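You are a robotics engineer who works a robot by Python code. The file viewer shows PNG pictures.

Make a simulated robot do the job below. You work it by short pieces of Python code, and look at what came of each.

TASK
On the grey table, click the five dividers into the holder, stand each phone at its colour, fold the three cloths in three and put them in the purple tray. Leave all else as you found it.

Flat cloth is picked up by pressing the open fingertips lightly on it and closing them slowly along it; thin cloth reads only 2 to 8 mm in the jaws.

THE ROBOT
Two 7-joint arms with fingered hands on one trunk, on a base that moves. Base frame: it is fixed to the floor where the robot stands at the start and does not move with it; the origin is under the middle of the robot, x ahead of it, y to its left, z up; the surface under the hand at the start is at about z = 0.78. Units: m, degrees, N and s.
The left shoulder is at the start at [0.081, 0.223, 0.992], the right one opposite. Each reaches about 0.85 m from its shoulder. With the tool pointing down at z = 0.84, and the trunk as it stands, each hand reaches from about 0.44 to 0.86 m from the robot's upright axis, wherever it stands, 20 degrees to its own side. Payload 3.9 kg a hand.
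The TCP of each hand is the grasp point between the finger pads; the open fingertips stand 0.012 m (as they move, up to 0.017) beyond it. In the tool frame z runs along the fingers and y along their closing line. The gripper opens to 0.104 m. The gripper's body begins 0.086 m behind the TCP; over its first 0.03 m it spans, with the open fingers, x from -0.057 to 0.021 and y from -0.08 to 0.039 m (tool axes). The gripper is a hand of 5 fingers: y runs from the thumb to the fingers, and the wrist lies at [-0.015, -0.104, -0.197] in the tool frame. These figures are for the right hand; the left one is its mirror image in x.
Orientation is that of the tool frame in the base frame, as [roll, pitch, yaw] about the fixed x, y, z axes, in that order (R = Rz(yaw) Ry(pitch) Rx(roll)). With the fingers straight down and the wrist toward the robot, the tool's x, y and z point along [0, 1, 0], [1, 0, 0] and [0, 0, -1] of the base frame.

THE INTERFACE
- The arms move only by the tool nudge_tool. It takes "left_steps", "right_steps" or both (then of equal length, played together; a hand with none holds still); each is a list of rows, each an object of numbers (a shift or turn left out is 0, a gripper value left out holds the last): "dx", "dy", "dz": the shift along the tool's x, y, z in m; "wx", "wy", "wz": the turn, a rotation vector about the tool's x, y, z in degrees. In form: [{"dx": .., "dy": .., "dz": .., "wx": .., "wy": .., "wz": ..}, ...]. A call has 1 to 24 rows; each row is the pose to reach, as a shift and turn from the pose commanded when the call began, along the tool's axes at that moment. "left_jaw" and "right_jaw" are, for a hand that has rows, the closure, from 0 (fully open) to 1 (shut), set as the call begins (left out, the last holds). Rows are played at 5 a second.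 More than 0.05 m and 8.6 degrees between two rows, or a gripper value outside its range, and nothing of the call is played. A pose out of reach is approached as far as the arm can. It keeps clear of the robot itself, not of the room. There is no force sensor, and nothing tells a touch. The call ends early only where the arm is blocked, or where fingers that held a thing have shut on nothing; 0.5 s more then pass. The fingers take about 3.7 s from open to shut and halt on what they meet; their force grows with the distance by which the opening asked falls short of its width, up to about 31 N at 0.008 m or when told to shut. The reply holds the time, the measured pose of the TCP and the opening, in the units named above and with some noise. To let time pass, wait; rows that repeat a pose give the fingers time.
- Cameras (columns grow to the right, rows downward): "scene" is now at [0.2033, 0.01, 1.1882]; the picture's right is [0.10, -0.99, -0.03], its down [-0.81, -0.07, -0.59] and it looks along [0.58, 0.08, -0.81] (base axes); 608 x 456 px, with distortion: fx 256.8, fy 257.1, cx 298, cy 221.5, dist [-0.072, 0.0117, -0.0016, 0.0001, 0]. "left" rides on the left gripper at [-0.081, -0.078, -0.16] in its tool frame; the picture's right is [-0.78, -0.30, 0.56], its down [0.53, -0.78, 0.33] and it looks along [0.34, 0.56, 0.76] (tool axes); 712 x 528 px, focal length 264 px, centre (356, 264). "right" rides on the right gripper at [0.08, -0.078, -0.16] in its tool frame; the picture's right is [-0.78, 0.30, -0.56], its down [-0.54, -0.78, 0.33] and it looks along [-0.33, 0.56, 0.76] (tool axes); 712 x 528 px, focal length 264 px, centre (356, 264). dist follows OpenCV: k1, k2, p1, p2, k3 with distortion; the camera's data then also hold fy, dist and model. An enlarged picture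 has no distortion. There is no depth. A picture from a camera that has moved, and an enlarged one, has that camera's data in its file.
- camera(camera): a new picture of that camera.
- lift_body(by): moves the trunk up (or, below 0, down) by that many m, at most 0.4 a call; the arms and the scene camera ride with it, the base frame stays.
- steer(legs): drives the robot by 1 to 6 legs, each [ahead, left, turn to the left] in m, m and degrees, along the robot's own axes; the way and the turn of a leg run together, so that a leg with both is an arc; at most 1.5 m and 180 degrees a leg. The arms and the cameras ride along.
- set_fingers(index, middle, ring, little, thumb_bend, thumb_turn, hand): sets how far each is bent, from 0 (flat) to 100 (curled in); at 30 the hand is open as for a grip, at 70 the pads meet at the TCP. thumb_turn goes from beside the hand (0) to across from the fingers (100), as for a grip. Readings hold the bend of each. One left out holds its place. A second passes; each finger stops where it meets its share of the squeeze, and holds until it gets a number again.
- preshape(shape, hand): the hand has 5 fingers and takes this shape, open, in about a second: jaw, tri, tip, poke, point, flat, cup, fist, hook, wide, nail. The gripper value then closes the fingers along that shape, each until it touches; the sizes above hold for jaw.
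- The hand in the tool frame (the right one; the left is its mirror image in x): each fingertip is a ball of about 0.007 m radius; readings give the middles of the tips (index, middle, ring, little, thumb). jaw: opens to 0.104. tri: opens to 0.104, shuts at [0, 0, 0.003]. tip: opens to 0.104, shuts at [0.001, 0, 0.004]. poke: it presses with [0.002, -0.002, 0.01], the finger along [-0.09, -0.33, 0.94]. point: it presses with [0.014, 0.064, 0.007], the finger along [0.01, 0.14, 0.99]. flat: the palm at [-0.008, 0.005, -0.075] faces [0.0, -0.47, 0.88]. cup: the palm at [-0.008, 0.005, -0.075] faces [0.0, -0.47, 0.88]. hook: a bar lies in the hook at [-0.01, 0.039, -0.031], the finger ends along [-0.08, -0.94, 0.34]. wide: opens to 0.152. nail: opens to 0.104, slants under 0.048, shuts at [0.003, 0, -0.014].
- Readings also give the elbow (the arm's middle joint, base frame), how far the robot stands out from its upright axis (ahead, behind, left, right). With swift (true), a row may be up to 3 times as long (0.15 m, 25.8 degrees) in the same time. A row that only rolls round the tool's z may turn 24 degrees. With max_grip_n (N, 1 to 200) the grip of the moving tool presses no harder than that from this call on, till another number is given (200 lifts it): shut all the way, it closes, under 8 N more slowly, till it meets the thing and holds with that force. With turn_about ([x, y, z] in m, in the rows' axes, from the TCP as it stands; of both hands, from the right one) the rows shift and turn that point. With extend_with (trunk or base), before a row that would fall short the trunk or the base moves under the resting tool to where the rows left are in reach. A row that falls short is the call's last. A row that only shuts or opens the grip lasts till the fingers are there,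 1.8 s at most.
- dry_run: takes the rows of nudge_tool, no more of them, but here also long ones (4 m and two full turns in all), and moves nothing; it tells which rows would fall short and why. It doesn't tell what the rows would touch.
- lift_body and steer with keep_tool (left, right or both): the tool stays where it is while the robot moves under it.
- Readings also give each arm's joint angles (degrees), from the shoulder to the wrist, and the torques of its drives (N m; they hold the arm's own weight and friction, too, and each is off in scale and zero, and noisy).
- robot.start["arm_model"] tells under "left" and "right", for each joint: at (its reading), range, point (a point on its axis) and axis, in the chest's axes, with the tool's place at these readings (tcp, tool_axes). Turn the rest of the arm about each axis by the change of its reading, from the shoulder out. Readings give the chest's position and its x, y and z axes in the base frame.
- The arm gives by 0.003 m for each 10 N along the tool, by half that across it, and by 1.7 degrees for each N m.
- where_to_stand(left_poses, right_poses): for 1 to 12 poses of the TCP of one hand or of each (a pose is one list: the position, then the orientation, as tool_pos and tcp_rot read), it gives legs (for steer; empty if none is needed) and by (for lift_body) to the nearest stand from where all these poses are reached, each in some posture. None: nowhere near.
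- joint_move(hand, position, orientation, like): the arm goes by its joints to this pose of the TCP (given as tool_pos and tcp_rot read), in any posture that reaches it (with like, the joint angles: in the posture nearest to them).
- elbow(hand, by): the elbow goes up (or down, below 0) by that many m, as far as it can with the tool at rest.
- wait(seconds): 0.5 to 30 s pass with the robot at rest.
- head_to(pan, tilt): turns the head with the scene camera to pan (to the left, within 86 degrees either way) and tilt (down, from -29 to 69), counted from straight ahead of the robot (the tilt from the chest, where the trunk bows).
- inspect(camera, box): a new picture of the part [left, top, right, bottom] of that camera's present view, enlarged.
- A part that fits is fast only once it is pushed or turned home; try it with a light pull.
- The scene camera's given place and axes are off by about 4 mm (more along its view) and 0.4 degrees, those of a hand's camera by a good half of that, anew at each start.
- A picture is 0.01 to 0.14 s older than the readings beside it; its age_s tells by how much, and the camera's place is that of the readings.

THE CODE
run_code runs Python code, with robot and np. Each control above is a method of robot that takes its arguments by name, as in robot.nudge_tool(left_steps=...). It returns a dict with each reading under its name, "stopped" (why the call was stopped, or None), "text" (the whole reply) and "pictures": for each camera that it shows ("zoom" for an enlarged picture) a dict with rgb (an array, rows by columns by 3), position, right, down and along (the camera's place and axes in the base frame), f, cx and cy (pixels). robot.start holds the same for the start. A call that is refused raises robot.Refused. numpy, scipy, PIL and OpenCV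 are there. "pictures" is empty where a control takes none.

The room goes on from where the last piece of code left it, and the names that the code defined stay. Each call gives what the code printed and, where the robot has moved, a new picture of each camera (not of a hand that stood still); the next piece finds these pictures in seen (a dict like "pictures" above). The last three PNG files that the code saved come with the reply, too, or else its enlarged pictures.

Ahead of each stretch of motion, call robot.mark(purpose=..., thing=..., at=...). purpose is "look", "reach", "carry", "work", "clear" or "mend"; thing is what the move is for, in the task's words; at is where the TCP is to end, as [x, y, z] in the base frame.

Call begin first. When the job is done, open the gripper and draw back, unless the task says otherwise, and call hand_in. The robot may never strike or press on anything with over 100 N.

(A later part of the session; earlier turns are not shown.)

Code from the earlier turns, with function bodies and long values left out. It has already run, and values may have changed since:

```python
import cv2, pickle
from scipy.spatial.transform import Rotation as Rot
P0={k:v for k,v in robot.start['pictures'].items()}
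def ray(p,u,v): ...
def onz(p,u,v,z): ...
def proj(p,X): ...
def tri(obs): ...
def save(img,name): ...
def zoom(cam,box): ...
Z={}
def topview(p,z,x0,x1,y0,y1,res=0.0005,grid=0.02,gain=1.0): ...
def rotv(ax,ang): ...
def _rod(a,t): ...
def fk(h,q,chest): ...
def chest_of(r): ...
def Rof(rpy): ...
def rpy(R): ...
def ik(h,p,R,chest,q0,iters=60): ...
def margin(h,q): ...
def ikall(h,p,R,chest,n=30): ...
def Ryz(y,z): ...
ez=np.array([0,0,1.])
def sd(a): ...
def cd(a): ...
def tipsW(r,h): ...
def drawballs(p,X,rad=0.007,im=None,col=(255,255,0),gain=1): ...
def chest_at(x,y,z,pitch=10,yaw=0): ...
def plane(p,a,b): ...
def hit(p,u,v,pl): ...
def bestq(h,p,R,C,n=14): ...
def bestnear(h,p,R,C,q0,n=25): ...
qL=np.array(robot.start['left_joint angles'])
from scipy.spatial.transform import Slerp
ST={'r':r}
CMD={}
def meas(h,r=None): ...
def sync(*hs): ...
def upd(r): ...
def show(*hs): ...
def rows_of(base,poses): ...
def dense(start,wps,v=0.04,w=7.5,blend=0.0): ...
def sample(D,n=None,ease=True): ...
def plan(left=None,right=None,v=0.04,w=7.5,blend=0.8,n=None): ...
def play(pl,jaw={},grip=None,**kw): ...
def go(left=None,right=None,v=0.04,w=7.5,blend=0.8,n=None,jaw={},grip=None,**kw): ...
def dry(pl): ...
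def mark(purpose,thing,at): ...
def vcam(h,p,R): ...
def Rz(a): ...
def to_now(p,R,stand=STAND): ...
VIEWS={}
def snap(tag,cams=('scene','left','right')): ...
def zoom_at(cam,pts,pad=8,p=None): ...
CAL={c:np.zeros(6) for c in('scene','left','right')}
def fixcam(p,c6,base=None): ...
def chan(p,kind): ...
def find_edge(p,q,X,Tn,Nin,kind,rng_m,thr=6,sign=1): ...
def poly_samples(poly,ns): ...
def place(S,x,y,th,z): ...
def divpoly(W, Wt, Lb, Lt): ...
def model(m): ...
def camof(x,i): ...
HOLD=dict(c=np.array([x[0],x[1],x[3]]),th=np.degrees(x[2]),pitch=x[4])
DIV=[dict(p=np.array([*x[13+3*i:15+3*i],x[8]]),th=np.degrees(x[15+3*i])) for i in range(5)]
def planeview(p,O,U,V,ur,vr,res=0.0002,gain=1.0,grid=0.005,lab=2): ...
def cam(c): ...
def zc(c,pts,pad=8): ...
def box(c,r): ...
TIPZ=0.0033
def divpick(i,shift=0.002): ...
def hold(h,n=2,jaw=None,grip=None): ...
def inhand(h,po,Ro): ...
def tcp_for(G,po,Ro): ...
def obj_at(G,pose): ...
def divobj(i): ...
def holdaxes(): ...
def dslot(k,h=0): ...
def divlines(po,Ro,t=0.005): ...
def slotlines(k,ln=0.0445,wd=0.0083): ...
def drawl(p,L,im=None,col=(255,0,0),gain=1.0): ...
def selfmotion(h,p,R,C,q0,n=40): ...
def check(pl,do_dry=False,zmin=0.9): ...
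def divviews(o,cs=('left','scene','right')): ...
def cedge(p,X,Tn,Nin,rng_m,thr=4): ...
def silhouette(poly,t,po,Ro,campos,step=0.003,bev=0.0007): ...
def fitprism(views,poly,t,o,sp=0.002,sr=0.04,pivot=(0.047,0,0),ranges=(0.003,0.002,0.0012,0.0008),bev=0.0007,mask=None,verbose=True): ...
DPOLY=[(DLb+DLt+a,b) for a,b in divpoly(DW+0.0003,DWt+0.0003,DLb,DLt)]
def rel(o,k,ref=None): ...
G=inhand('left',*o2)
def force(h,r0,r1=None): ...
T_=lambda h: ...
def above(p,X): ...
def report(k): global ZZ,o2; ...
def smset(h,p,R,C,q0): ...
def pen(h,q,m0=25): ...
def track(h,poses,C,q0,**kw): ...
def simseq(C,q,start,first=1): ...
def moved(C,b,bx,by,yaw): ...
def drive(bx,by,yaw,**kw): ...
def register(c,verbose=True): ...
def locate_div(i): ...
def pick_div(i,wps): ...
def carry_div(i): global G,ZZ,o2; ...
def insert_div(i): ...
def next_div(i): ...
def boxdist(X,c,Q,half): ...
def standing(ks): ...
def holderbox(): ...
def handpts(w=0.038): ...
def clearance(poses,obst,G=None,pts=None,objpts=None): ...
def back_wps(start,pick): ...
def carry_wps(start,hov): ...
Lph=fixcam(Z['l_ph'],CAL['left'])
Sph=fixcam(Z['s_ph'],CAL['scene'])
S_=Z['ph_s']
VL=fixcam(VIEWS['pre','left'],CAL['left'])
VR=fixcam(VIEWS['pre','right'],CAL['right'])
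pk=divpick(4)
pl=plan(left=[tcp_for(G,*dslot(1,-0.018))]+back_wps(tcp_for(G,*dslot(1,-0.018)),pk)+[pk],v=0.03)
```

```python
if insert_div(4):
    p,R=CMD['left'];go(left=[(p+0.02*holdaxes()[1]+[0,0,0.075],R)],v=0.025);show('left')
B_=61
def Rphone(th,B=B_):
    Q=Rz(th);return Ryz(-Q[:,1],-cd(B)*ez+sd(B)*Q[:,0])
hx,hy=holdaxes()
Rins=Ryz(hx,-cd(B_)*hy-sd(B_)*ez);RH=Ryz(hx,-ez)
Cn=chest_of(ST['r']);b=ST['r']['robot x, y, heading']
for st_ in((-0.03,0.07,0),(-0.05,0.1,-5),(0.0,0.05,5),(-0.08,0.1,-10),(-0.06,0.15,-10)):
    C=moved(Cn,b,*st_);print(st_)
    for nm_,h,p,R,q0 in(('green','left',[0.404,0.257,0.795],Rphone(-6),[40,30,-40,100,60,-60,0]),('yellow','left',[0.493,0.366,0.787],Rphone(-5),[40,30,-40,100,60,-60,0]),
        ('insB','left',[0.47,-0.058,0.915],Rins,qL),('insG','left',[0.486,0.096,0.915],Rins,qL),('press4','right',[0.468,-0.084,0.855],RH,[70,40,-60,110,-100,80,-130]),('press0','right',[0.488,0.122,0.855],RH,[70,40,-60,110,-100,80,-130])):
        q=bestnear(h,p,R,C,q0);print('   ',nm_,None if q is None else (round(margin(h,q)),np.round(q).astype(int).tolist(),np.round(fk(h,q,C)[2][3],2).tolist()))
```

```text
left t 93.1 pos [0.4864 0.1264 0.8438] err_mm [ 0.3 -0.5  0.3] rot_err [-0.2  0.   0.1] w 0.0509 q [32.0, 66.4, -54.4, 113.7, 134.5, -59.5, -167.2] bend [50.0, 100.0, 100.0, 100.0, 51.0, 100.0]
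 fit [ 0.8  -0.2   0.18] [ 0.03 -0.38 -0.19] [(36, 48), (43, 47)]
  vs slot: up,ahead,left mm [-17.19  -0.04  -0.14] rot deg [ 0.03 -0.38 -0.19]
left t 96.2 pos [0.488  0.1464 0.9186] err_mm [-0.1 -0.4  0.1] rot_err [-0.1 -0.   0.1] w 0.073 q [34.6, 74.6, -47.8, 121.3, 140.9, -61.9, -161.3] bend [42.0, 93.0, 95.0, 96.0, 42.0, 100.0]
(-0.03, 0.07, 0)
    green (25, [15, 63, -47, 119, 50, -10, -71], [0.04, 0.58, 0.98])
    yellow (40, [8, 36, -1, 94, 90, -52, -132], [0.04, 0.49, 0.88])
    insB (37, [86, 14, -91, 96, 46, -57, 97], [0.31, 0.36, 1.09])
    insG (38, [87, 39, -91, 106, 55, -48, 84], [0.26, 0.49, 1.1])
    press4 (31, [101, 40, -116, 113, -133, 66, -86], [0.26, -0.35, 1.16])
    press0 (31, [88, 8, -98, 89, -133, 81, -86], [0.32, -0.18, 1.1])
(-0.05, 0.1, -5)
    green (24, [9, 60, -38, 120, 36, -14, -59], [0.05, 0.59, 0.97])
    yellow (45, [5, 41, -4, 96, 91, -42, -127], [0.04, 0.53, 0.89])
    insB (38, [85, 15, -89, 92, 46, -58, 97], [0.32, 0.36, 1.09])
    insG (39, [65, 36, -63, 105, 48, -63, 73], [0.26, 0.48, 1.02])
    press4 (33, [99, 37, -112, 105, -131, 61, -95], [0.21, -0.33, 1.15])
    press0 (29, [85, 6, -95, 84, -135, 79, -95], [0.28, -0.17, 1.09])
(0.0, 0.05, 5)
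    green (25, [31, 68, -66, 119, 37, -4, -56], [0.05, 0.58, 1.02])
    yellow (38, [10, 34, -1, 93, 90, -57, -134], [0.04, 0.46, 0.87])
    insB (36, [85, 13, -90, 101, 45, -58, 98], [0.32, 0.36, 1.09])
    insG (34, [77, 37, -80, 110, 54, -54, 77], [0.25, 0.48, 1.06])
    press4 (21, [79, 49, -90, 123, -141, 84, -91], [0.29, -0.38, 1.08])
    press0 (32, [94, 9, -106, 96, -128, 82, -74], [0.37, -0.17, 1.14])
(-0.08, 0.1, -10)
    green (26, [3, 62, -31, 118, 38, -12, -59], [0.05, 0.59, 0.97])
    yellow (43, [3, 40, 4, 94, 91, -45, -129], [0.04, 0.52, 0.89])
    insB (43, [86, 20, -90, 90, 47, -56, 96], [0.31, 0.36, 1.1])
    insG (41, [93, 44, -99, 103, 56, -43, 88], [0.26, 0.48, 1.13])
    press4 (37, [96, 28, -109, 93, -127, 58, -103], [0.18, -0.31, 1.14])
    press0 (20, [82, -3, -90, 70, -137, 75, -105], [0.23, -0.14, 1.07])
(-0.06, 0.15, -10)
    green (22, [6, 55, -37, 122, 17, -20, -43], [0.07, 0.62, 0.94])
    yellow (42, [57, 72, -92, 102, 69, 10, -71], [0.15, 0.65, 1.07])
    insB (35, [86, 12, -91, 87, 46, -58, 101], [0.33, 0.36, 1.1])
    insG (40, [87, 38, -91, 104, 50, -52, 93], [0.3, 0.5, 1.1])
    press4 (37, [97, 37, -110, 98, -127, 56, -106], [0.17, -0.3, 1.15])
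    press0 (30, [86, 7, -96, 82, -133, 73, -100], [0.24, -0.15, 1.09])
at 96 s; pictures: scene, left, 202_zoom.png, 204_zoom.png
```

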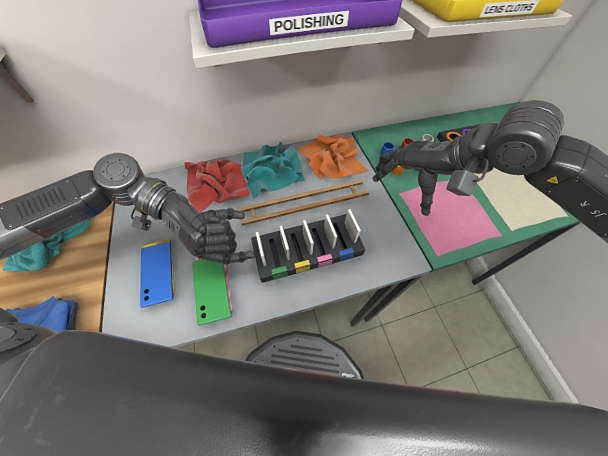

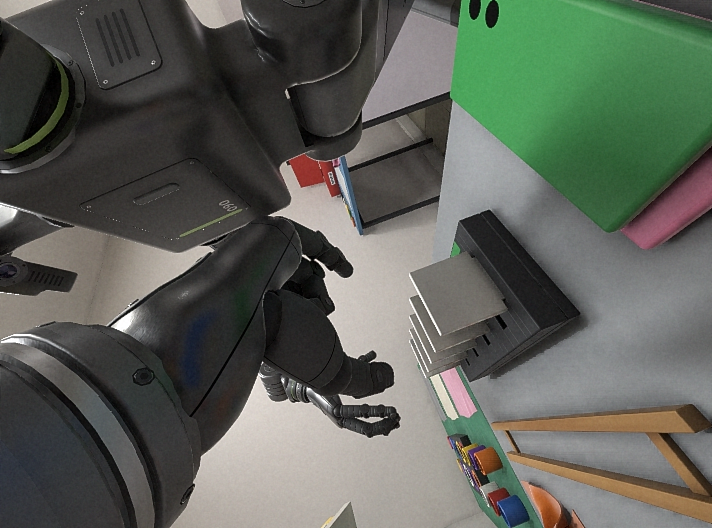

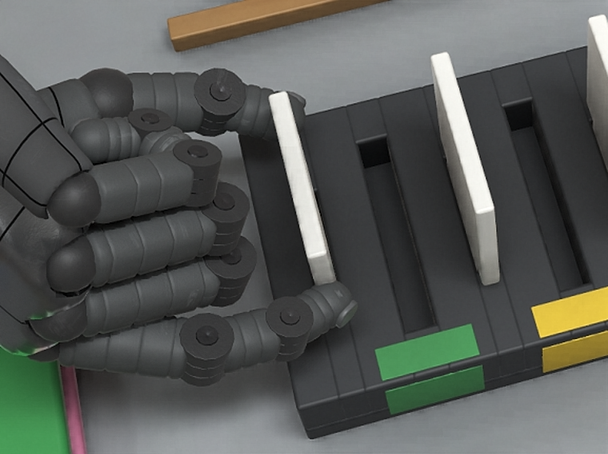

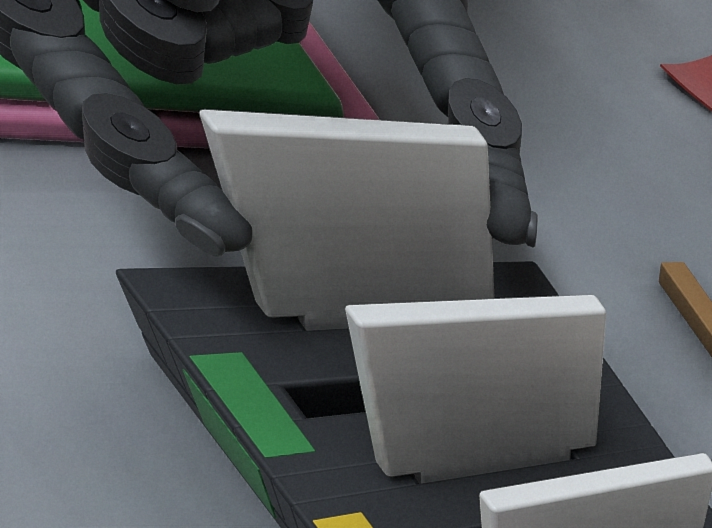

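```python
PL,PW,PT=0.142,0.0698,0.009
def phobj(c,th,z): # frame: origin at the far (bottom) end, x toward the near (top) end
    Q=Rz(th);return np.array([c[0],c[1],z])+PL/2*Q[:,0],np.stack([-Q[:,0],-Q[:,1],ez],1)
PH={'green':dict(c=[0.4645,0.2507],th=-5.8,z=0.7945,k=0),'blue':dict(c=[0.5434,0.3604],th=-5.2,z=0.7945,k=3),
    'pink':dict(c=[0.4757,0.2474],th=-5.7,z=0.7855,k=2),'yellow':dict(c=[0.557,0.361],th=-3.8,z=0.7855,k=1)}
def pslot(k,h=0):
    hx,hy=holdaxes();return HOLD['c']+(1.5-k)*HOLD['pitch']*hy+h*ez,np.stack([ez,hx,hy],1)
PD=0.011
def phpick(n,dz=0.0):
    d=PH[n];o=phobj(d['c'],d['th'],d['z']);R=Rphone(d['th'])
    return o[0]+(PL-PD)*o[1][:,0]+[0,0,dz]-TIPZ*R[:,2],R
def Gof(pose,o): return pose[1].T@(o[0]-pose[0]),pose[1].T@o[1]
def ph_arc(n,G,angs,lift=0):
    d=PH[n];o=phobj(d['c'],d['th'],d['z']);Q=Rz(d['th']);out=[]
    for a,l in angs:
        Ra=rotv(Q[:,1],a);piv=o[0]-PT/2*ez
        out.append(tcp_for(G,piv+Ra@(o[0]-piv)+[0,0,l],Ra@o[1]))
    return out
def ph_carry(n,G):
    k=PH[n]['k'];hv=tcp_for(G,*pslot(k,0.068));w=ph_arc(n,G,[(10,0),(25,0),(45,0),(65,0.002),(85,0.02)])
    p,R=w[-1];up=tcp_for(G,*pslot(k,0.068))
    Rm=Slerp([0,1],Rot.from_matrix([R,hv[1]]))(0.45).as_matrix();mid=0.6*p+0.4*hv[0];mid[2]=hv[0][2]
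    return w+[(mid,Rm),hv,tcp_for(G,*pslot(k,0.012))]
n='green';Gp=Gof(phpick(n),phobj(PH[n]['c'],PH[n]['th'],PH[n]['z']));print(Gp, tcp_for(Gp,*pslot(0,0))[1]-Rins)
for st_ in((-0.05,0.1,-5),(-0.02,0.1,-5),(-0.05,0.16,-5),(-0.05,0.2,-15)):
    C=moved(Cn,b,*st_);Q=Rz(st_[2]-b[2]);cur=(np.array([st_[0],st_[1],0])+Q@(CMD['left'][0]-[b[0],b[1],0]),Q@CMD['left'][1]);q=ST['r']['left_joint angles'];print(st_)
    for n in('blue','green','pink','yellow'):
        pk=phpick(n);Gp=Gof(pk,phobj(PH[n]['c'],PH[n]['th'],PH[n]['z']))
        P1=sample(dense(cur,[(pk[0]+[0,0,0.08],pk[1]),pk],0.03,7,0.8));o1=track('left',P1,C,q)
        P2=sample(dense(pk,ph_carry(n,Gp),0.025,7,0.8));o2_=track('left',P2,C,o1[-1][0]);cur=P2[-1];q=o2_[-1][0]
        for o in(o1,o2_): print('  ',n,len(o),all(k for _,_,k in o),round(min(margin('left',z) for z,_,_ in o)),'maxstep',round(abs(np.diff([z for z,_,_ in o],axis=0)).max()),np.round(o[-1][0]),np.round(o[-1][1],2),round(min(e[2] for _,e,_ in o),2))
```

```text
(array([ 0.0635, -0.    ,  0.1179]), array([[-0.4848, -0.    ,  0.8746],
       [-0.    ,  1.    ,  0.    ],
       [-0.8746,  0.    , -0.4848]])) [[-0. -0.  0.]
 [-0.  0.  0.]
 [-0. -0.  0.]]
(-0.05, 0.1, -5)
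   blue 14 True 11 maxstep 9 [  13.   64.  -32.  100.  121.  -19. -139.] [0.06 0.61 0.99] 0.99
   blue 34 False 0 maxstep 36 [ 95. -23. -90.   2. 105. -61.  25.] [0.27 0.15 1.14] 1.01
   green 22 False 0 maxstep 149 [  36.  -23. -147.    2.  -24.  -56.   69.] [0.13 0.17 0.88] 0.88
   green 29 False 0 maxstep 157 [  98.  -23. -147.    2.  148.  -69.   31.] [0.28 0.16 1.15] 0.88
   pink 22 False 0 maxstep 156 [  38.  -23. -147.    2.  -22.  -52.   68.] [0.13 0.17 0.88] 0.88
   pink 29 False 0 maxstep 152 [  97.  -23. -147.    2.  158.  -64.   27.] [0.28 0.16 1.14] 0.89
   yellow 22 False 0 maxstep 32 [  55.  -23. -147.    2.   29.  -36.   24.] [0.2  0.16 0.94] 0.94
   yellow 31 False 0 maxstep 47 [  96.  -14. -144.    2.  164.  -67.   15.] [0.3  0.2  1.14] 0.97
(-0.02, 0.1, -5)
   blue 14 True 11 maxstep 8 [   6.   68.  -29.  105.  127.  -15. -144.] [0.07 0.62 1.01] 1.01
   blue 34 False 1 maxstep 29 [ 74.  13. -70. 100.  40. -75.  89.] [0.34 0.35 1.04] 1.03
   green 22 True 7 maxstep 11 [  70.   70. -117.  125.  -55.  -26.   47.] [0.16 0.61 1.08] 1.04
   green 29 True 2 maxstep 60 [ 116.   37. -121.  113.   57.  -36.  106.] [0.29 0.48 1.23] 1.09
   pink 22 True 10 maxstep 9 [  69.   68. -116.  122.  -56.  -26.   48.] [0.17 0.61 1.07] 1.07
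   pink 29 True 2 maxstep 63 [ 117.   18. -121.  105.   55.  -38.  121.] [0.33 0.38 1.26] 1.08
   yellow 22 True 20 maxstep 24 [ 23.  71. -51. 103. -20.   9.   8.] [0.1  0.62 1.03] 1.03
   yellow 31 False 0 maxstep 38 [  92.   -9. -147.    2.    3.   67.  172.] [0.34 0.23 1.11] 1.05
(-0.05, 0.16, -5)
   blue 14 True 12 maxstep 21 [  32.   65.  -57.  104.   98.   -7. -110.] [0.1  0.66 1.01] 1.01
   blue 34 False 0 maxstep 37 [  94.  -23. -102.    2.  122.  -57.   22.] [0.28 0.21 1.13] 1.02
   green 22 False 0 maxstep 173 [  37.  -23. -147.    2.  -32.  -53.   76.] [0.13 0.23 0.88] 0.88
   green 29 False 0 maxstep 176 [  96.  -15. -145.    2.  164.  -66.   16.] [0.3  0.26 1.13] 0.89
   pink 22 False 0 maxstep 66 [  59.   12.   -4.    2.   90.  -75. -172.] [0.27 0.42 0.97] 0.97
   pink 29 False 0 maxstep 166 [ 95. -23. -90.   2. 106. -60.  25.] [0.27 0.21 1.14] 0.97
   yellow 22 False 0 maxstep 57 [  55.  -23. -147.    2.   23.  -30.   30.] [0.2  0.22 0.94] 0.94
   yellow 31 False 0 maxstep 43 [ 124.    9. -134.   97.   61.  -25.  124.] [0.28 0.39 1.29] 0.98
(-0.05, 0.2, -15)
   blue 15 True 11 maxstep 49 [  56.   76.  -95.  113.  117.   16. -120.] [0.19 0.69 1.08] 1.06
   blue 34 False 0 maxstep 56 [ 95. -23. -90.   2.  97. -58.  38.] [0.28 0.19 1.14] 1.09
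   green 22 False 0 maxstep 144 [  33.  -23. -147.    2.  -23.  -63.   70.] [0.12 0.24 0.87] 0.87
   green 29 False 0 maxstep 149 [  98.  -23. -147.    2.  142.  -68.   43.] [0.28 0.2  1.14] 0.88
   pink 22 False 0 maxstep 93 [  35.  -23. -147.    2.  -21.  -60.   69.] [0.13 0.24 0.87] 0.87
   pink 29 False 0 maxstep 140 [  97.  -23. -147.    2.  151.  -61.   39.] [0.28 0.2  1.14] 0.88
   yellow 22 False 0 maxstep 47 [  47.  -23. -147.    2.   11.  -51.   45.] [0.18 0.23 0.91] 0.91
   yellow 31 False 0 maxstep 55 [  98.  -23. -147.    2.  147.  -64.   41.] [0.28 0.2  1.14] 0.92
at 96 s; pictures: none, as the robot has not moved
```

```python
PCORN=np.array([[x,y,z] for x in(0,PL) for y in(-PW/2,PW/2) for z in(-PT/2,PT/2)])
def ph_carry(n,G,start,hover=0.012):
    k=PH[n]['k'];hv=tcp_for(G,*pslot(k,0.068));p,R=start;S_=Slerp([0,1],Rot.from_matrix([R,hv[1]]));z0=PH[n]['z']-PT/2;w=[]
    mid=np.array([0.45,0.23,0]) if n in('green','pink') else np.array([0.47,0.26,0])
    for s,u,lift in((0.0,0,0.004),(0.12,0.02,0.008),(0.3,0.15,0.016),(0.5,0.45,0.035),(0.7,0.8,0.065),(0.88,1.0,0.092)):
        Rs=S_(s).as_matrix();xy=p*(1-u)+mid*u;o=obj_at(G,(np.zeros(3),Rs));low=(o[0]+PCORN@o[1].T)[:,2].min()
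        w.append((np.array([xy[0],xy[1],min(z0+lift-low,hv[0][2]+0.004)]),Rs))
    return w+[hv,tcp_for(G,*pslot(k,hover))]
def ph_back(cur,pk):
    p,R=cur;top=np.array([p[0],p[1]+0.01,0.975]);S_=Slerp([0,1],Rot.from_matrix([R,pk[1]]))
    a=np.array([0.6*p[0]+0.4*pk[0][0],max(0.2,0.5*(p[1]+pk[0][1])),0.96])
    return [(top,R),(a,S_(0.4).as_matrix()),(pk[0]+[-0.008,0,0.05],pk[1]),(pk[0]+[0,0,0.012],pk[1])]
def chest_lift(dz):
    u=1+dz/0.13;return (np.array([0.0457-0.0557*u,0,1.001+0.139*u]),rotv([0,1,0],14.6-10.6*u))
out=[]
for dz in(0,-0.1):
  for st_ in((-0.05,0.1,-5),(0.0,0.05,0),(-0.05,0.05,0),(-0.05,0.05,-15),(0.0,0.0,10),(-0.08,0.05,-5),(-0.03,0.0,-5)):
    c0=chest_lift(dz);C=(np.array([st_[0],st_[1],0])+Rz(st_[2])@c0[0],Rz(st_[2])@c0[1]);Q=Rz(st_[2]-b[2]);cur=(np.array([st_[0],st_[1],0])+Q@(CMD['left'][0]-[b[0],b[1],0]),Q@CMD['left'][1]);q=ik('left',*cur,C,ST['r']['left_joint angles'])[0];row=[]
    for j,n in enumerate(('blue','green','pink','yellow')):
        pk=phpick(n);Gp=Gof(pk,phobj(PH[n]['c'],PH[n]['th'],PH[n]['z']))
        P1=sample(dense(cur,([(pk[0]+[0,0,0.08],pk[1])] if j==0 else ph_back(cur,pk))+[pk],0.03,7,0.8));o1=track('left',P1,C,q)
        P2=sample(dense(pk,ph_carry(n,Gp,pk)+[tcp_for(Gp,*pslot(PH[n]['k'],-0.022))],0.025,7,0.8));o2_=track('left',P2,C,o1[-1][0]);cur=P2[-1];q=o2_[-1][0]
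        o=o1+o2_;row.append((all(k for _,_,k in o),round(min(margin('left',z) for z,_,_ in o)),round(abs(np.diff([z for z,_,_ in o],axis=0)).max()),int(o1[-1][0][5]),float(round(min(e[2] for _,e,_ in o),2))))
    print(dz,st_,row)
```

```text
0 (-0.05, 0.1, -5) [(True, 11, 34, -18, 0.99), (True, 12, 8, -13, 1.02), (True, 15, 8, -12, 1.02), (True, 25, 11, 10, 1.05)]
0 (0.0, 0.05, 0) [(True, 10, 23, -27, 0.99), (True, 8, 12, -3, 1.0), (True, 10, 11, -4, 1.02), (True, 2, 12, 20, 1.07)]
0 (-0.05, 0.05, 0) [(True, 11, 18, -31, 0.97), (True, 17, 7, -1, 1.02), (True, 20, 7, -1, 1.02), (True, 0, 34, 24, 1.07)]
0 (-0.05, 0.05, -15) [(False, 0, 43, -31, 0.98), (False, 0, 15, 0, 0.92), (True, 10, 14, -29, 0.83), (True, 1, 44, 28, 0.96)]
0 (0.0, 0.0, 10) [(True, 11, 15, -42, 0.95), (True, 18, 12, 10, 1.02), (True, 20, 15, 10, 1.01), (True, 21, 23, -37, 0.97)]
0 (-0.08, 0.05, -5) [(True, 10, 19, -30, 0.98), (True, 19, 9, 0, 1.03), (True, 22, 9, 0, 1.02), (False, 0, 95, 26, 1.08)]
0 (-0.03, 0.0, -5) [(True, 1, 22, -39, 0.96), (True, 13, 48, -12, 0.97), (True, 15, 18, 7, 0.98), (True, 7, 38, -32, 0.98)]
-0.1 (-0.05, 0.1, -5) [(True, 3, 28, -8, 0.97), (False, 0, 13, -19, 0.98), (False, 0, 12, -20, 1.01), (True, 5, 33, -6, 1.01)]
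-0.1 (0.0, 0.05, 0) [(True, 1, 23, -16, 1.02), (False, 0, 35, -9, 0.98), (False, 0, 37, -10, 1.0), (True, 0, 27, -13, 1.01)]
-0.1 (-0.05, 0.05, 0) [(True, 6, 19, -19, 0.99), (True, 3, 14, -8, 1.0), (True, 5, 17, -8, 1.0), (True, 3, 28, -15, 1.01)]
-0.1 (-0.05, 0.05, -15) [(True, 1, 17, -24, 0.99), (False, 0, 16, -14, 0.9), (False, 0, 13, -13, 0.88), (True, 11, 17, -37, 0.89)]
-0.1 (0.0, 0.0, 10) [(True, 9, 14, -38, 0.92), (True, 5, 19, -8, 0.99), (True, 7, 19, -5, 1.0), (True, 20, 21, -26, 0.97)]
-0.1 (-0.08, 0.05, -5) [(True, 2, 21, -19, 0.99), (True, 6, 21, -6, 1.0), (True, 8, 28, -6, 1.01), (True, 1, 26, -17, 1.01)]
-0.1 (-0.03, 0.0, -5) [(True, 1, 16, -27, 1.01), (True, 1, 24, -10, 0.99), (True, 3, 36, -8, 0.99), (True, 8, 20, -26, 0.99)]
at 96 s; pictures: none, as the robot has not moved
```

```python
def dtop(k,h): # right-hand pose pinching divider k with the ball centres h above the holder
    return dslot(k,h)[0]+TIPZ*ez,RH
mark('reach','first divider, to press it home',dtop(4,0.042)[0])
drive(-0.05,0.1,-5)
r=upd(robot.preshape(shape='tip',hand='right'));show();print(r['right_fingertips'])
pk=phpick('blue')
pl=plan(left=[(pk[0]+[0,0,0.075],pk[1])],right=[dtop(4,0.085)],v=0.03,w=7.5)
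check(pl,True)
```

```text
base [-0.0527, 0.1044, -4.0] [-0.0598, 0.1007, 1.1405]
left t 99.3 pos [0.2669 0.2235 0.9182] err_mm [ 0.6  0.3 -0.4] rot_err [-0.   0.1 -0.1] w 0.073 q [34.4, 74.6, -47.8, 121.3, 141.0, -61.9, -161.5] bend [42.0, 93.0, 95.0, 96.0, 42.0, 100.0]
right t 99.3 pos [ 0.3739 -0.0788  0.9321] err_mm [ 0.5  0.2 -0.4] rot_err [-0.1  0.1 -0. ] w 0.0978 q [69.0, 55.2, -61.5, 120.4, -105.9, 67.2, -168.3] bend [31.0, 90.0, 93.0, 92.0, 33.0, 97.0]
[[0.0002, 0.058, 0.0021], [-0.0089, -0.0043, -0.0413], [-0.025, -0.0065, -0.0525], [-0.0358, -0.0093, -0.0538], [0.0005, -0.0592, 0.0025]]
left 11 rows; elbow z min 1.045 end [0.0661 0.6267 1.0466] margin min 11 ok True q [  22.   74.  -37.  108.  117.  -17. -123.]
right 11 rows; elbow z min 1.065 end [ 0.1967 -0.3409  1.065 ] margin min 7 ok True q [  76.   40.  -76.  108. -135.   82. -113.]
dry 11 rows: every row is in reach
left fingertips at the last pose, as now bent (base frame): [[0.481, 0.323, 0.868], [0.445, 0.374, 0.901], [0.445, 0.377, 0.919], [0.445, 0.378, 0.932], [0.488, 0.41, 0.869]]
right fingertips at the last pose, as now bent (base frame): [[0.526, -0.09, 0.897], [0.464, -0.093, 0.942], [0.458, -0.108, 0.951], [0.456, -0.119, 0.956], [0.409, -0.078, 0.897]]
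at 99 s; pictures: scene, right, left
```

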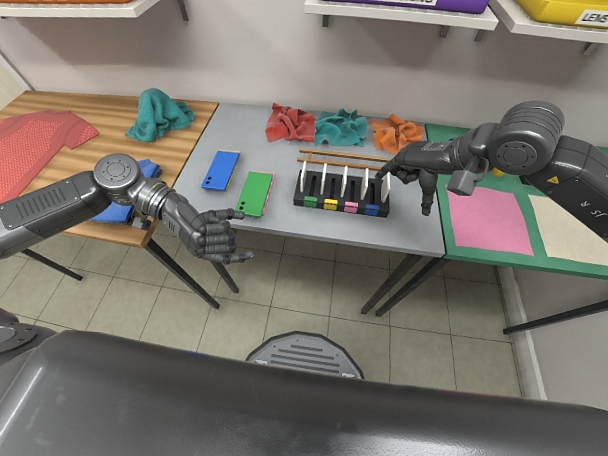

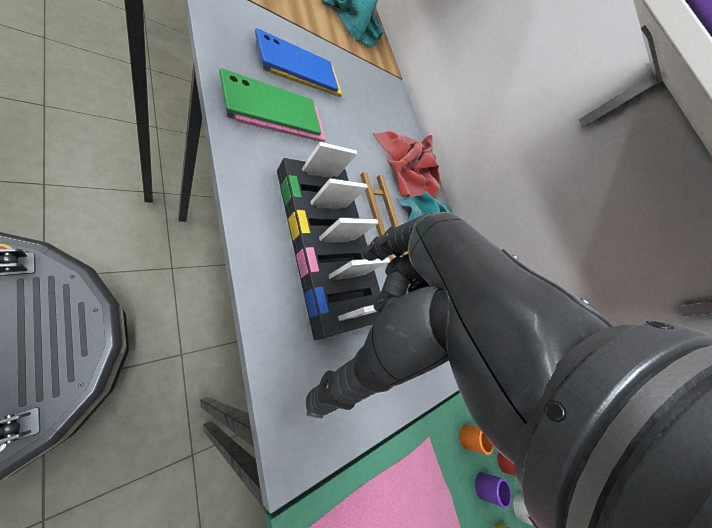

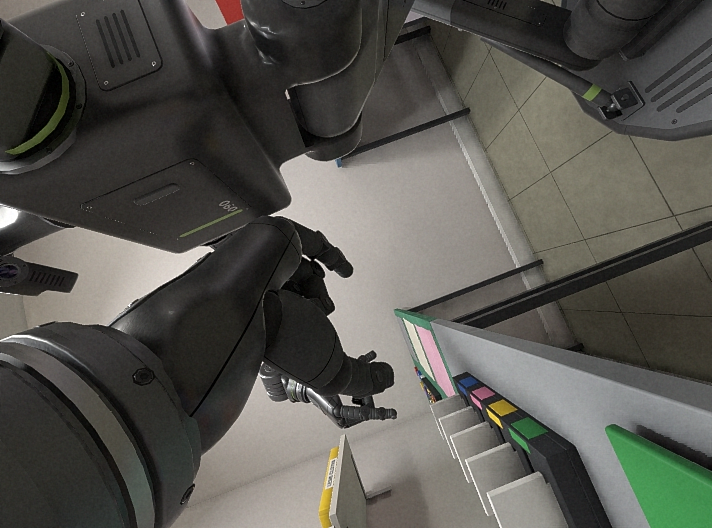

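```python
DP={}
def fit_div(k,cs=('scene','right','left'),o=None,**kw):
    o=o or DP.get(k) or dslot(k,-0.018);V=divviews(o,cs)
    o2=fitprism(list(V.values()),DPOLY,0.005,o,mask=above,pivot=(0.015,0,0),sp=0.0012,sr=np.array([0.02,0.05,0.015]),**kw);rel(o2,k);DP[k]=o2;return V
ims=[]
for k in range(5):
    V=fit_div(k,('scene','right'),ranges=(0.004,0.003,0.002,0.0012,0.0008));ims.append(np.vstack([cv2.resize(drawl(V[c],divlines(*DP[k])),(304,227),interpolation=cv2.INTER_AREA) for c in V]))
save(np.hstack(ims),'a.png')
PPOLY=[(0,-PW/2),(PL,-PW/2),(PL,PW/2),(0,PW/2)]
def phlines(po,Ro):
    L=[]
    for s in(-1,1):
        P=[po+Ro@[x,y,s*PT/2] for x,y in PPOLY];L+=list(zip(P,P[1:]+P[:1]))
    return L
PV={}
for n in('green','blue'):
    d=PH[n];o=phobj(d['c'],d['th'],d['z']);PV[n]=[zc(c,o[0]+PCORN@o[1].T,8) for c in('scene','right')]
    vs=PV[n]+([Lph,S_] if n=='green' else [S_])
    o2=fitprism(vs,PPOLY,PT,o,sp=0.002,sr=np.array([0.001,0.001,0.03]),pivot=(PL/2,0,0),bev=0.002);print(n,o2[0]+o2[1][:,0]*PL/2,np.degrees(np.arctan2(-o2[1][1,0],-o2[1][0,0])));PH[n]['o']=o2
save(np.hstack([cv2.resize(drawl(v,phlines(*PH['green']['o'])),(712,528)) for v in PV['green']]),'b.png')
save(np.hstack([cv2.resize(drawl(v,phlines(*PH['blue']['o'])),(712,528)) for v in PV['blue']]),'c.png')
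```

```text
fit [-1.17  1.26  0.86] [-0.8  -0.4  -0.03] [(46, 49), (54, 55)]
  vs slot: up,ahead,left mm [-19.17   1.27   0.76] rot deg [-0.8  -0.4  -0.03]
 fit [-1.25  1.56  0.72] [-0.76 -0.36  0.11] [(48, 54), (51, 53)]
  vs slot: up,ahead,left mm [-19.25   1.53   0.63] rot deg [-0.76 -0.36  0.11]
 fit [-0.2   0.19 -0.08] [-0.41 -0.42  0.05] [(37, 49), (51, 56)]
  vs slot: up,ahead,left mm [-18.2    0.18  -0.2 ] rot deg [-0.41 -0.42  0.05]
 fit [-0.7  -0.06 -0.16] [-0.77 -0.29  0.61] [(33, 40), (42, 48)]
  vs slot: up,ahead,left mm [-18.7   -0.22  -0.23] rot deg [-0.77 -0.29  0.61]
 fit [ 0.17 -0.28  0.32] [ 0.89  0.09 -0.67] [(45, 48), (26, 35)]
  vs slot: up,ahead,left mm [-17.83  -0.11   0.34] rot deg [ 0.89  0.09 -0.67]
 fit [-1.27 -1.31 -1.39] [-0.18 -0.06  0.09] [(84, 126), (68, 112), (44, 114), (133, 135)]
green [0.4659 0.2519 0.7931] -5.711822026604685
 fit [-2.24 -2.26 -0.9 ] [ 0.37 -0.12  0.29] [(68, 117), (92, 110), (68, 135)]
blue [0.5458 0.3624 0.7936] -4.906254956942943
at 105 s; pictures: a.png, b.png, c.png
```

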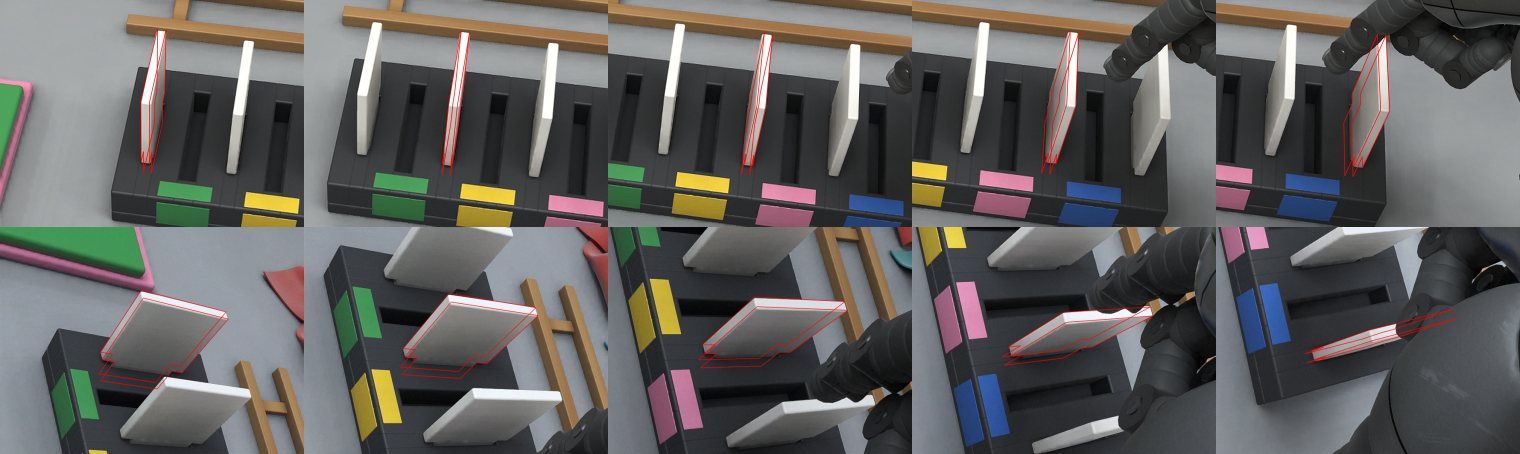

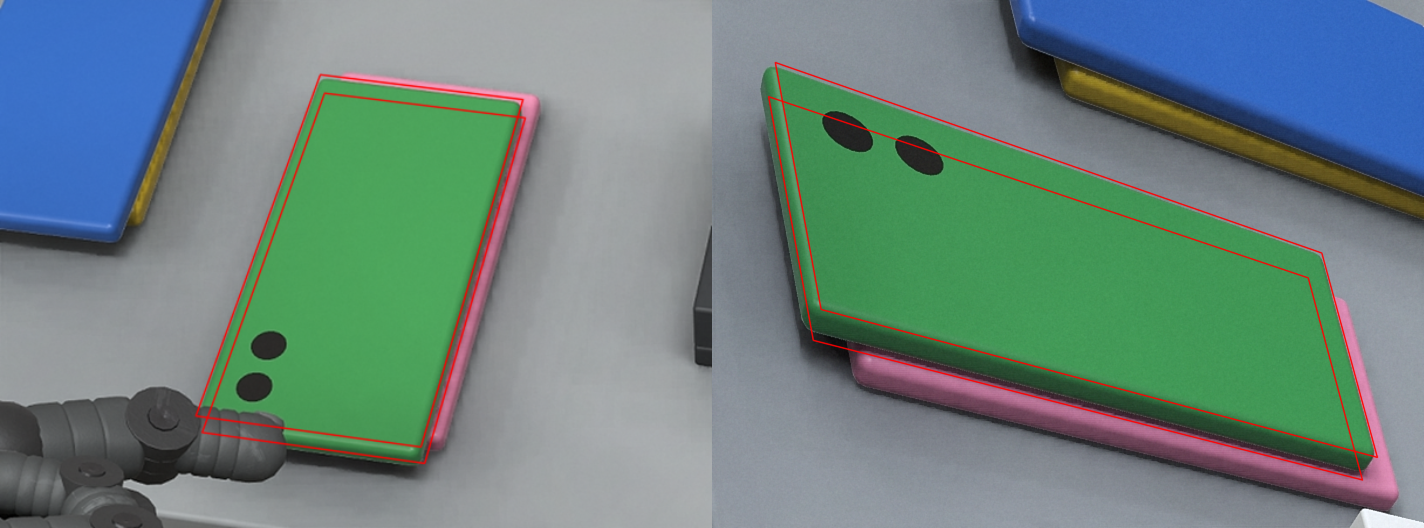

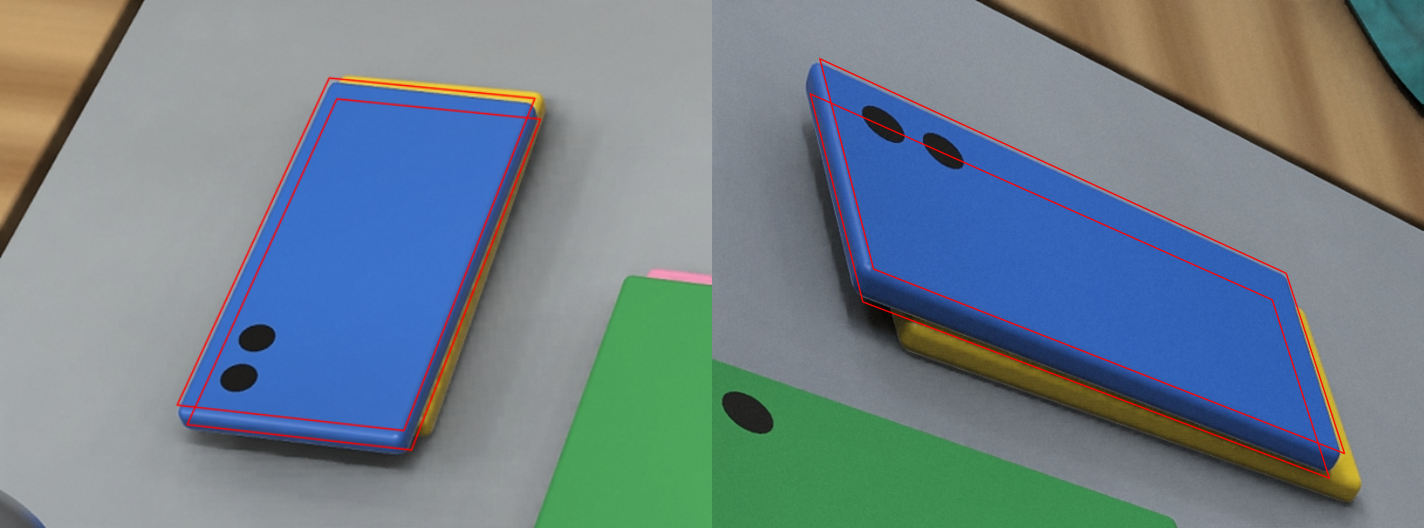

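```python
HP=0.040
pl=plan(left=[(pk[0]+[0,0,0.075],pk[1])],right=[dtop(4,0.085),dtop(4,HP)],v=0.025,w=7.5)
check(pl)
mark('reach','first divider, to press it home',dtop(4,HP)[0])
r=play(pl,{'right':0.33,'left':0.22});show();print(r['left_elbow'],r['right_fingertips'])
rfree=r
play({'right':[dtop(4,HP)]*3},{'right':1.0},grip=200);show('right');print(ST['r']['right_fingertips'])
def gapview(k,name='a.png'):
    s=dslot(k,0.003)[0]-0.025*holdaxes()[0]
    zl=zc('left',box(s,0.012),1);zs=zc('scene',box(dslot(k,0.03)[0],0.035),1);zr=zc('right',box(dslot(k,0.015)[0],0.03),1)
    save(np.hstack([np.clip(cv2.resize(z['rgb'],(534,396))*1.3,0,255) for z in(zl,zs,zr)]),name)
V=fit_div(4);gapview(4)
```

```text
left 12 rows; elbow z min 1.044 end [0.066  0.6267 1.0463] margin min 11 ok True q [  22.   74.  -37.  108.  117.  -17. -123.]
right 12 rows; elbow z min 1.053 end [ 0.1948 -0.3414  1.0601] margin min 7 ok True q [  76.   41.  -83.  106. -139.   75. -109.]
left t 108.9 pos [0.4808 0.3664 0.87  ] err_mm [ 0.   0.3 -1.1] rot_err [-0.2  0.2  0.1] w 0.0819 q [25.0, 75.4, -41.1, 108.9, 120.1, -15.4, -125.0] bend [38.0, 93.0, 95.0, 96.0, 39.0, 99.0]
right t 108.9 pos [ 0.4685 -0.0842  0.8536] err_mm [ 1.   0.1 -0.8] rot_err [-0.1  0.   0.3] w 0.0706 q [64.9, 38.7, -68.7, 106.4, -143.8, 80.9, -116.8] bend [43.0, 93.0, 95.0, 96.0, 43.0, 100.0]
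[0.069, 0.629, 1.056] [[-0.0002, 0.0417, 0.0044], [-0.0094, -0.0046, -0.0466], [-0.0246, -0.0066, -0.0551], [-0.0355, -0.0082, -0.0624], [0.0002, -0.0426, 0.0032]]
right t 111.4 pos [ 0.4682 -0.0842  0.8538] err_mm [ 0.7  0.1 -0.6] rot_err [-0.1  0.1  0.4] w 0.0442 q [64.9, 38.7, -68.7, 106.3, -143.6, 80.9, -116.9] bend [50.0, 100.0, 100.0, 100.0, 55.0, 100.0]
[[0.0014, 0.0323, 0.004], [-0.0084, -0.0014, -0.0579], [-0.0254, -0.0048, -0.0652], [-0.0364, -0.0055, -0.0706], [0.0011, -0.0341, 0.0029]]
 fit [-1.01  0.7   0.42] [0.19 1.48 1.62] [(21, 26), (29, 37), (24, 29)]
  vs slot: up,ahead,left mm [-18.83   0.17   1.16] rot deg [1.09 1.55 0.96]
at 111 s; pictures: scene, right, left, a.png
```

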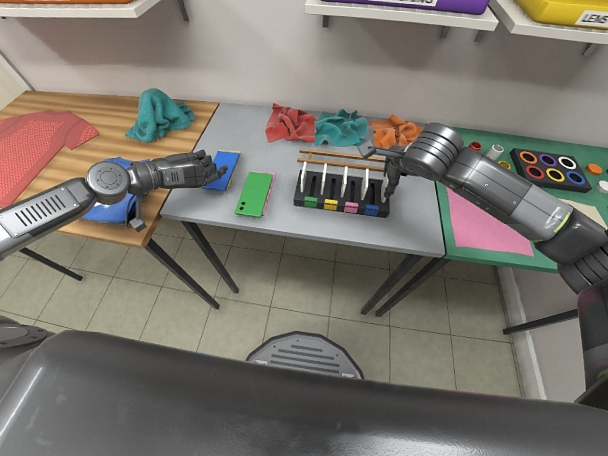

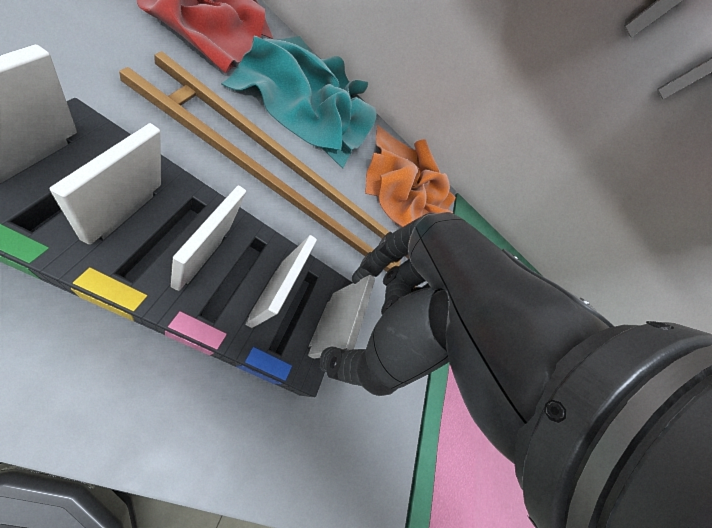

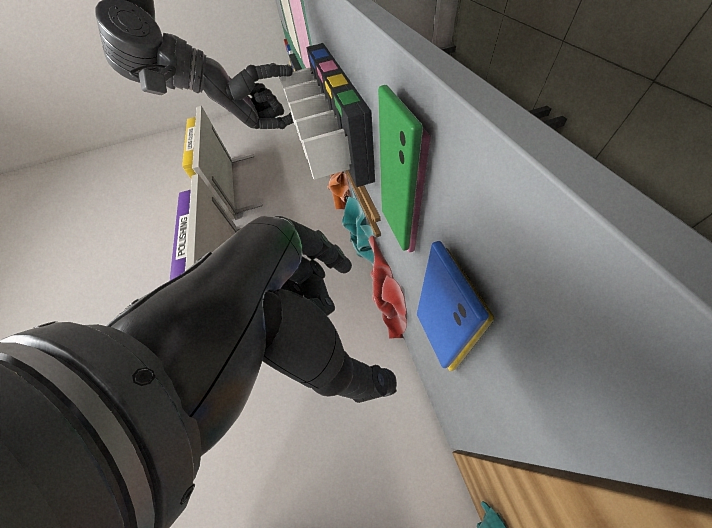

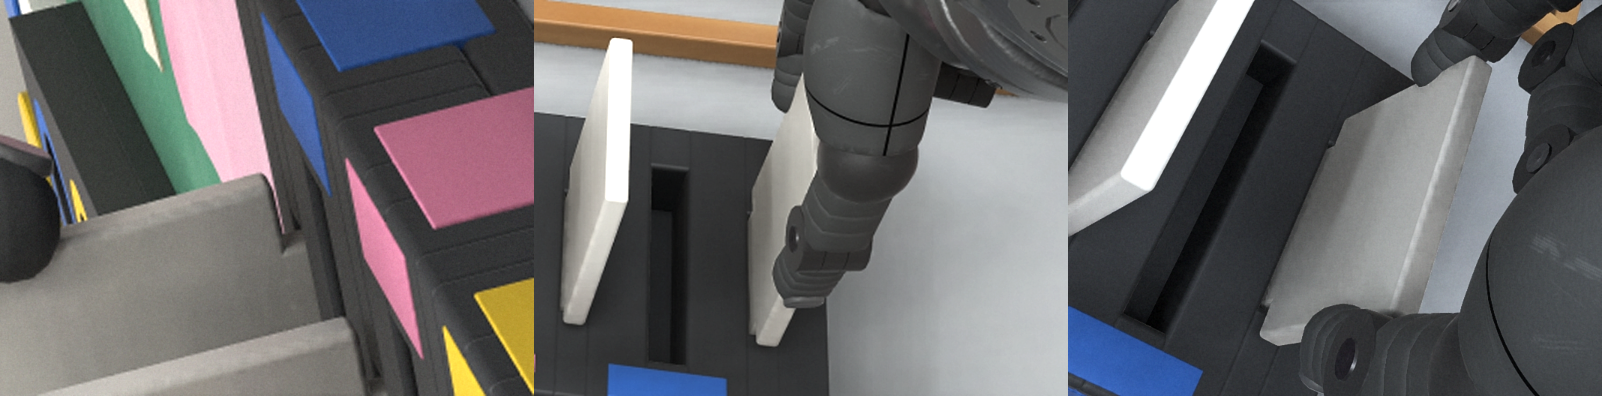

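```python
def gapimg(k,c='left'):
    hx,hy=holdaxes();s=dslot(k,0.003)[0]-0.025*hx
    z=zc(c,box(s,0.013),1)
    return planeview(z,dslot(k,0)[0]+0.0025*hy,hx,ez,(-0.036,-0.012),(-0.005,0.012),0.00006,1.6,0.001,2)
GI=[gapimg(4)]
mark('work','first divider',dtop(4,HP-0.003)[0])
r=play({'right':[dtop(4,HP-d) for d in(0.002,0.004,0.006,0.008,0.009)]});show('right');print(r['right_fingertips'][0],r['right_fingertips'][4],'F',force('right',rfree))
GI.append(gapimg(4));save(np.hstack(GI),'b.png');V=fit_div(4);gapview(4)
```

```text
right t 112.6 pos [ 0.4679 -0.0838  0.8513] err_mm [0.4 0.5 5.9] rot_err [-0.  -0.3  0.4] w 0.0438 q [64.5, 38.8, -68.8, 106.2, -144.3, 80.2, -116.6] bend [51.0, 100.0, 100.0, 100.0, 55.0, 100.0]
[-0.0001, 0.0318, 0.0045] [0.0011, -0.0341, 0.0029] F [  8.8  -0.3 -16. ]
 fit [-0.28 -0.63  0.21] [-0.9  -0.95 -0.48] [(19, 23), (33, 36), (25, 26)]
  vs slot: up,ahead,left mm [-19.1   -0.34   1.11] rot deg [0.2  0.6  0.49]
at 113 s; pictures: scene, b.png, a.png
```

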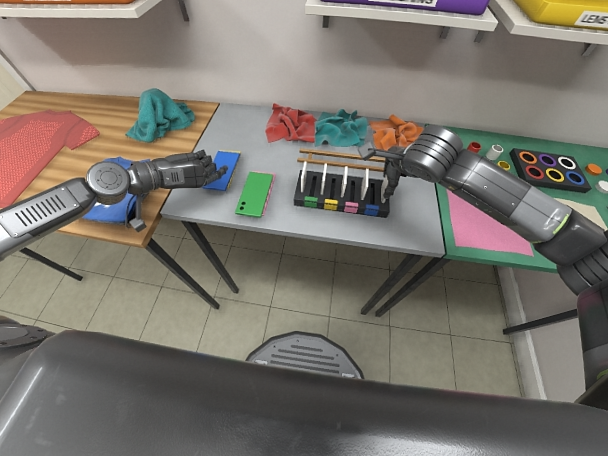

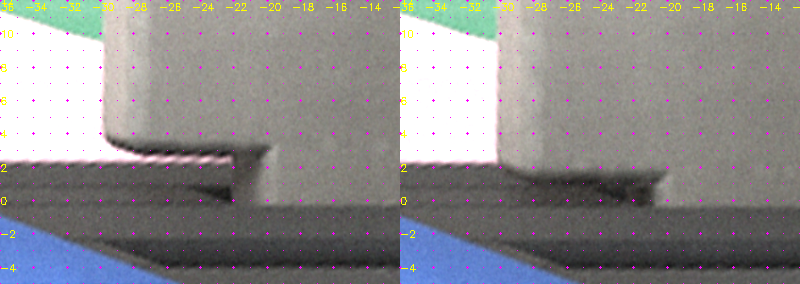

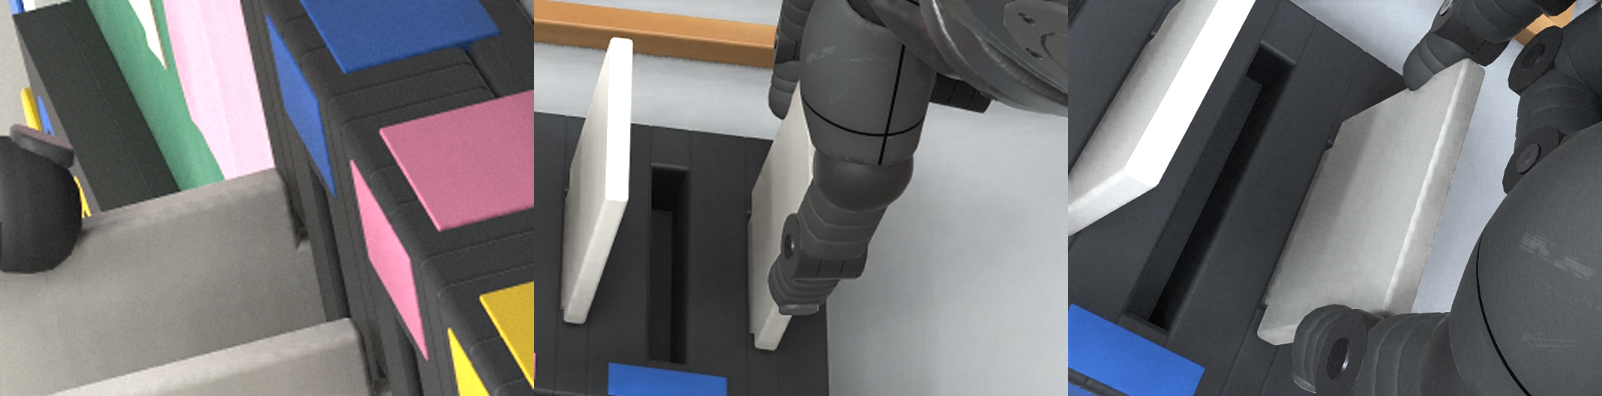

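```python
r=play({'right':[dtop(4,HP-d) for d in(0.011,0.013,0.014)]});show('right');print(r['right_fingertips'][0],r['right_fingertips'][4],'F',force('right',rfree))
GI.append(gapimg(4));save(np.hstack(GI),'b.png');V=fit_div(4);gapview(4)
```

```text
right t 113.3 pos [ 0.4681 -0.0838  0.8507] err_mm [ 0.6  0.5 10.3] rot_err [ 0.1 -0.5  0.4] w 0.044 q [64.4, 38.8, -68.9, 106.0, -144.4, 79.9, -116.6] bend [51.0, 100.0, 100.0, 100.0, 55.0, 100.0]
[-0.0001, 0.0318, 0.0045] [0.0009, -0.0357, 0.0031] F [ 10.5   0.3 -24.5]
 fit [ 0.06  0.56 -0.76] [ 0.6  -0.76 -0.47] [(18, 22), (31, 38), (21, 23)]
  vs slot: up,ahead,left mm [-19.06   0.35   0.15] rot deg [ 0.79 -0.15  0.01]
at 113 s; pictures: scene, b.png, a.png
```

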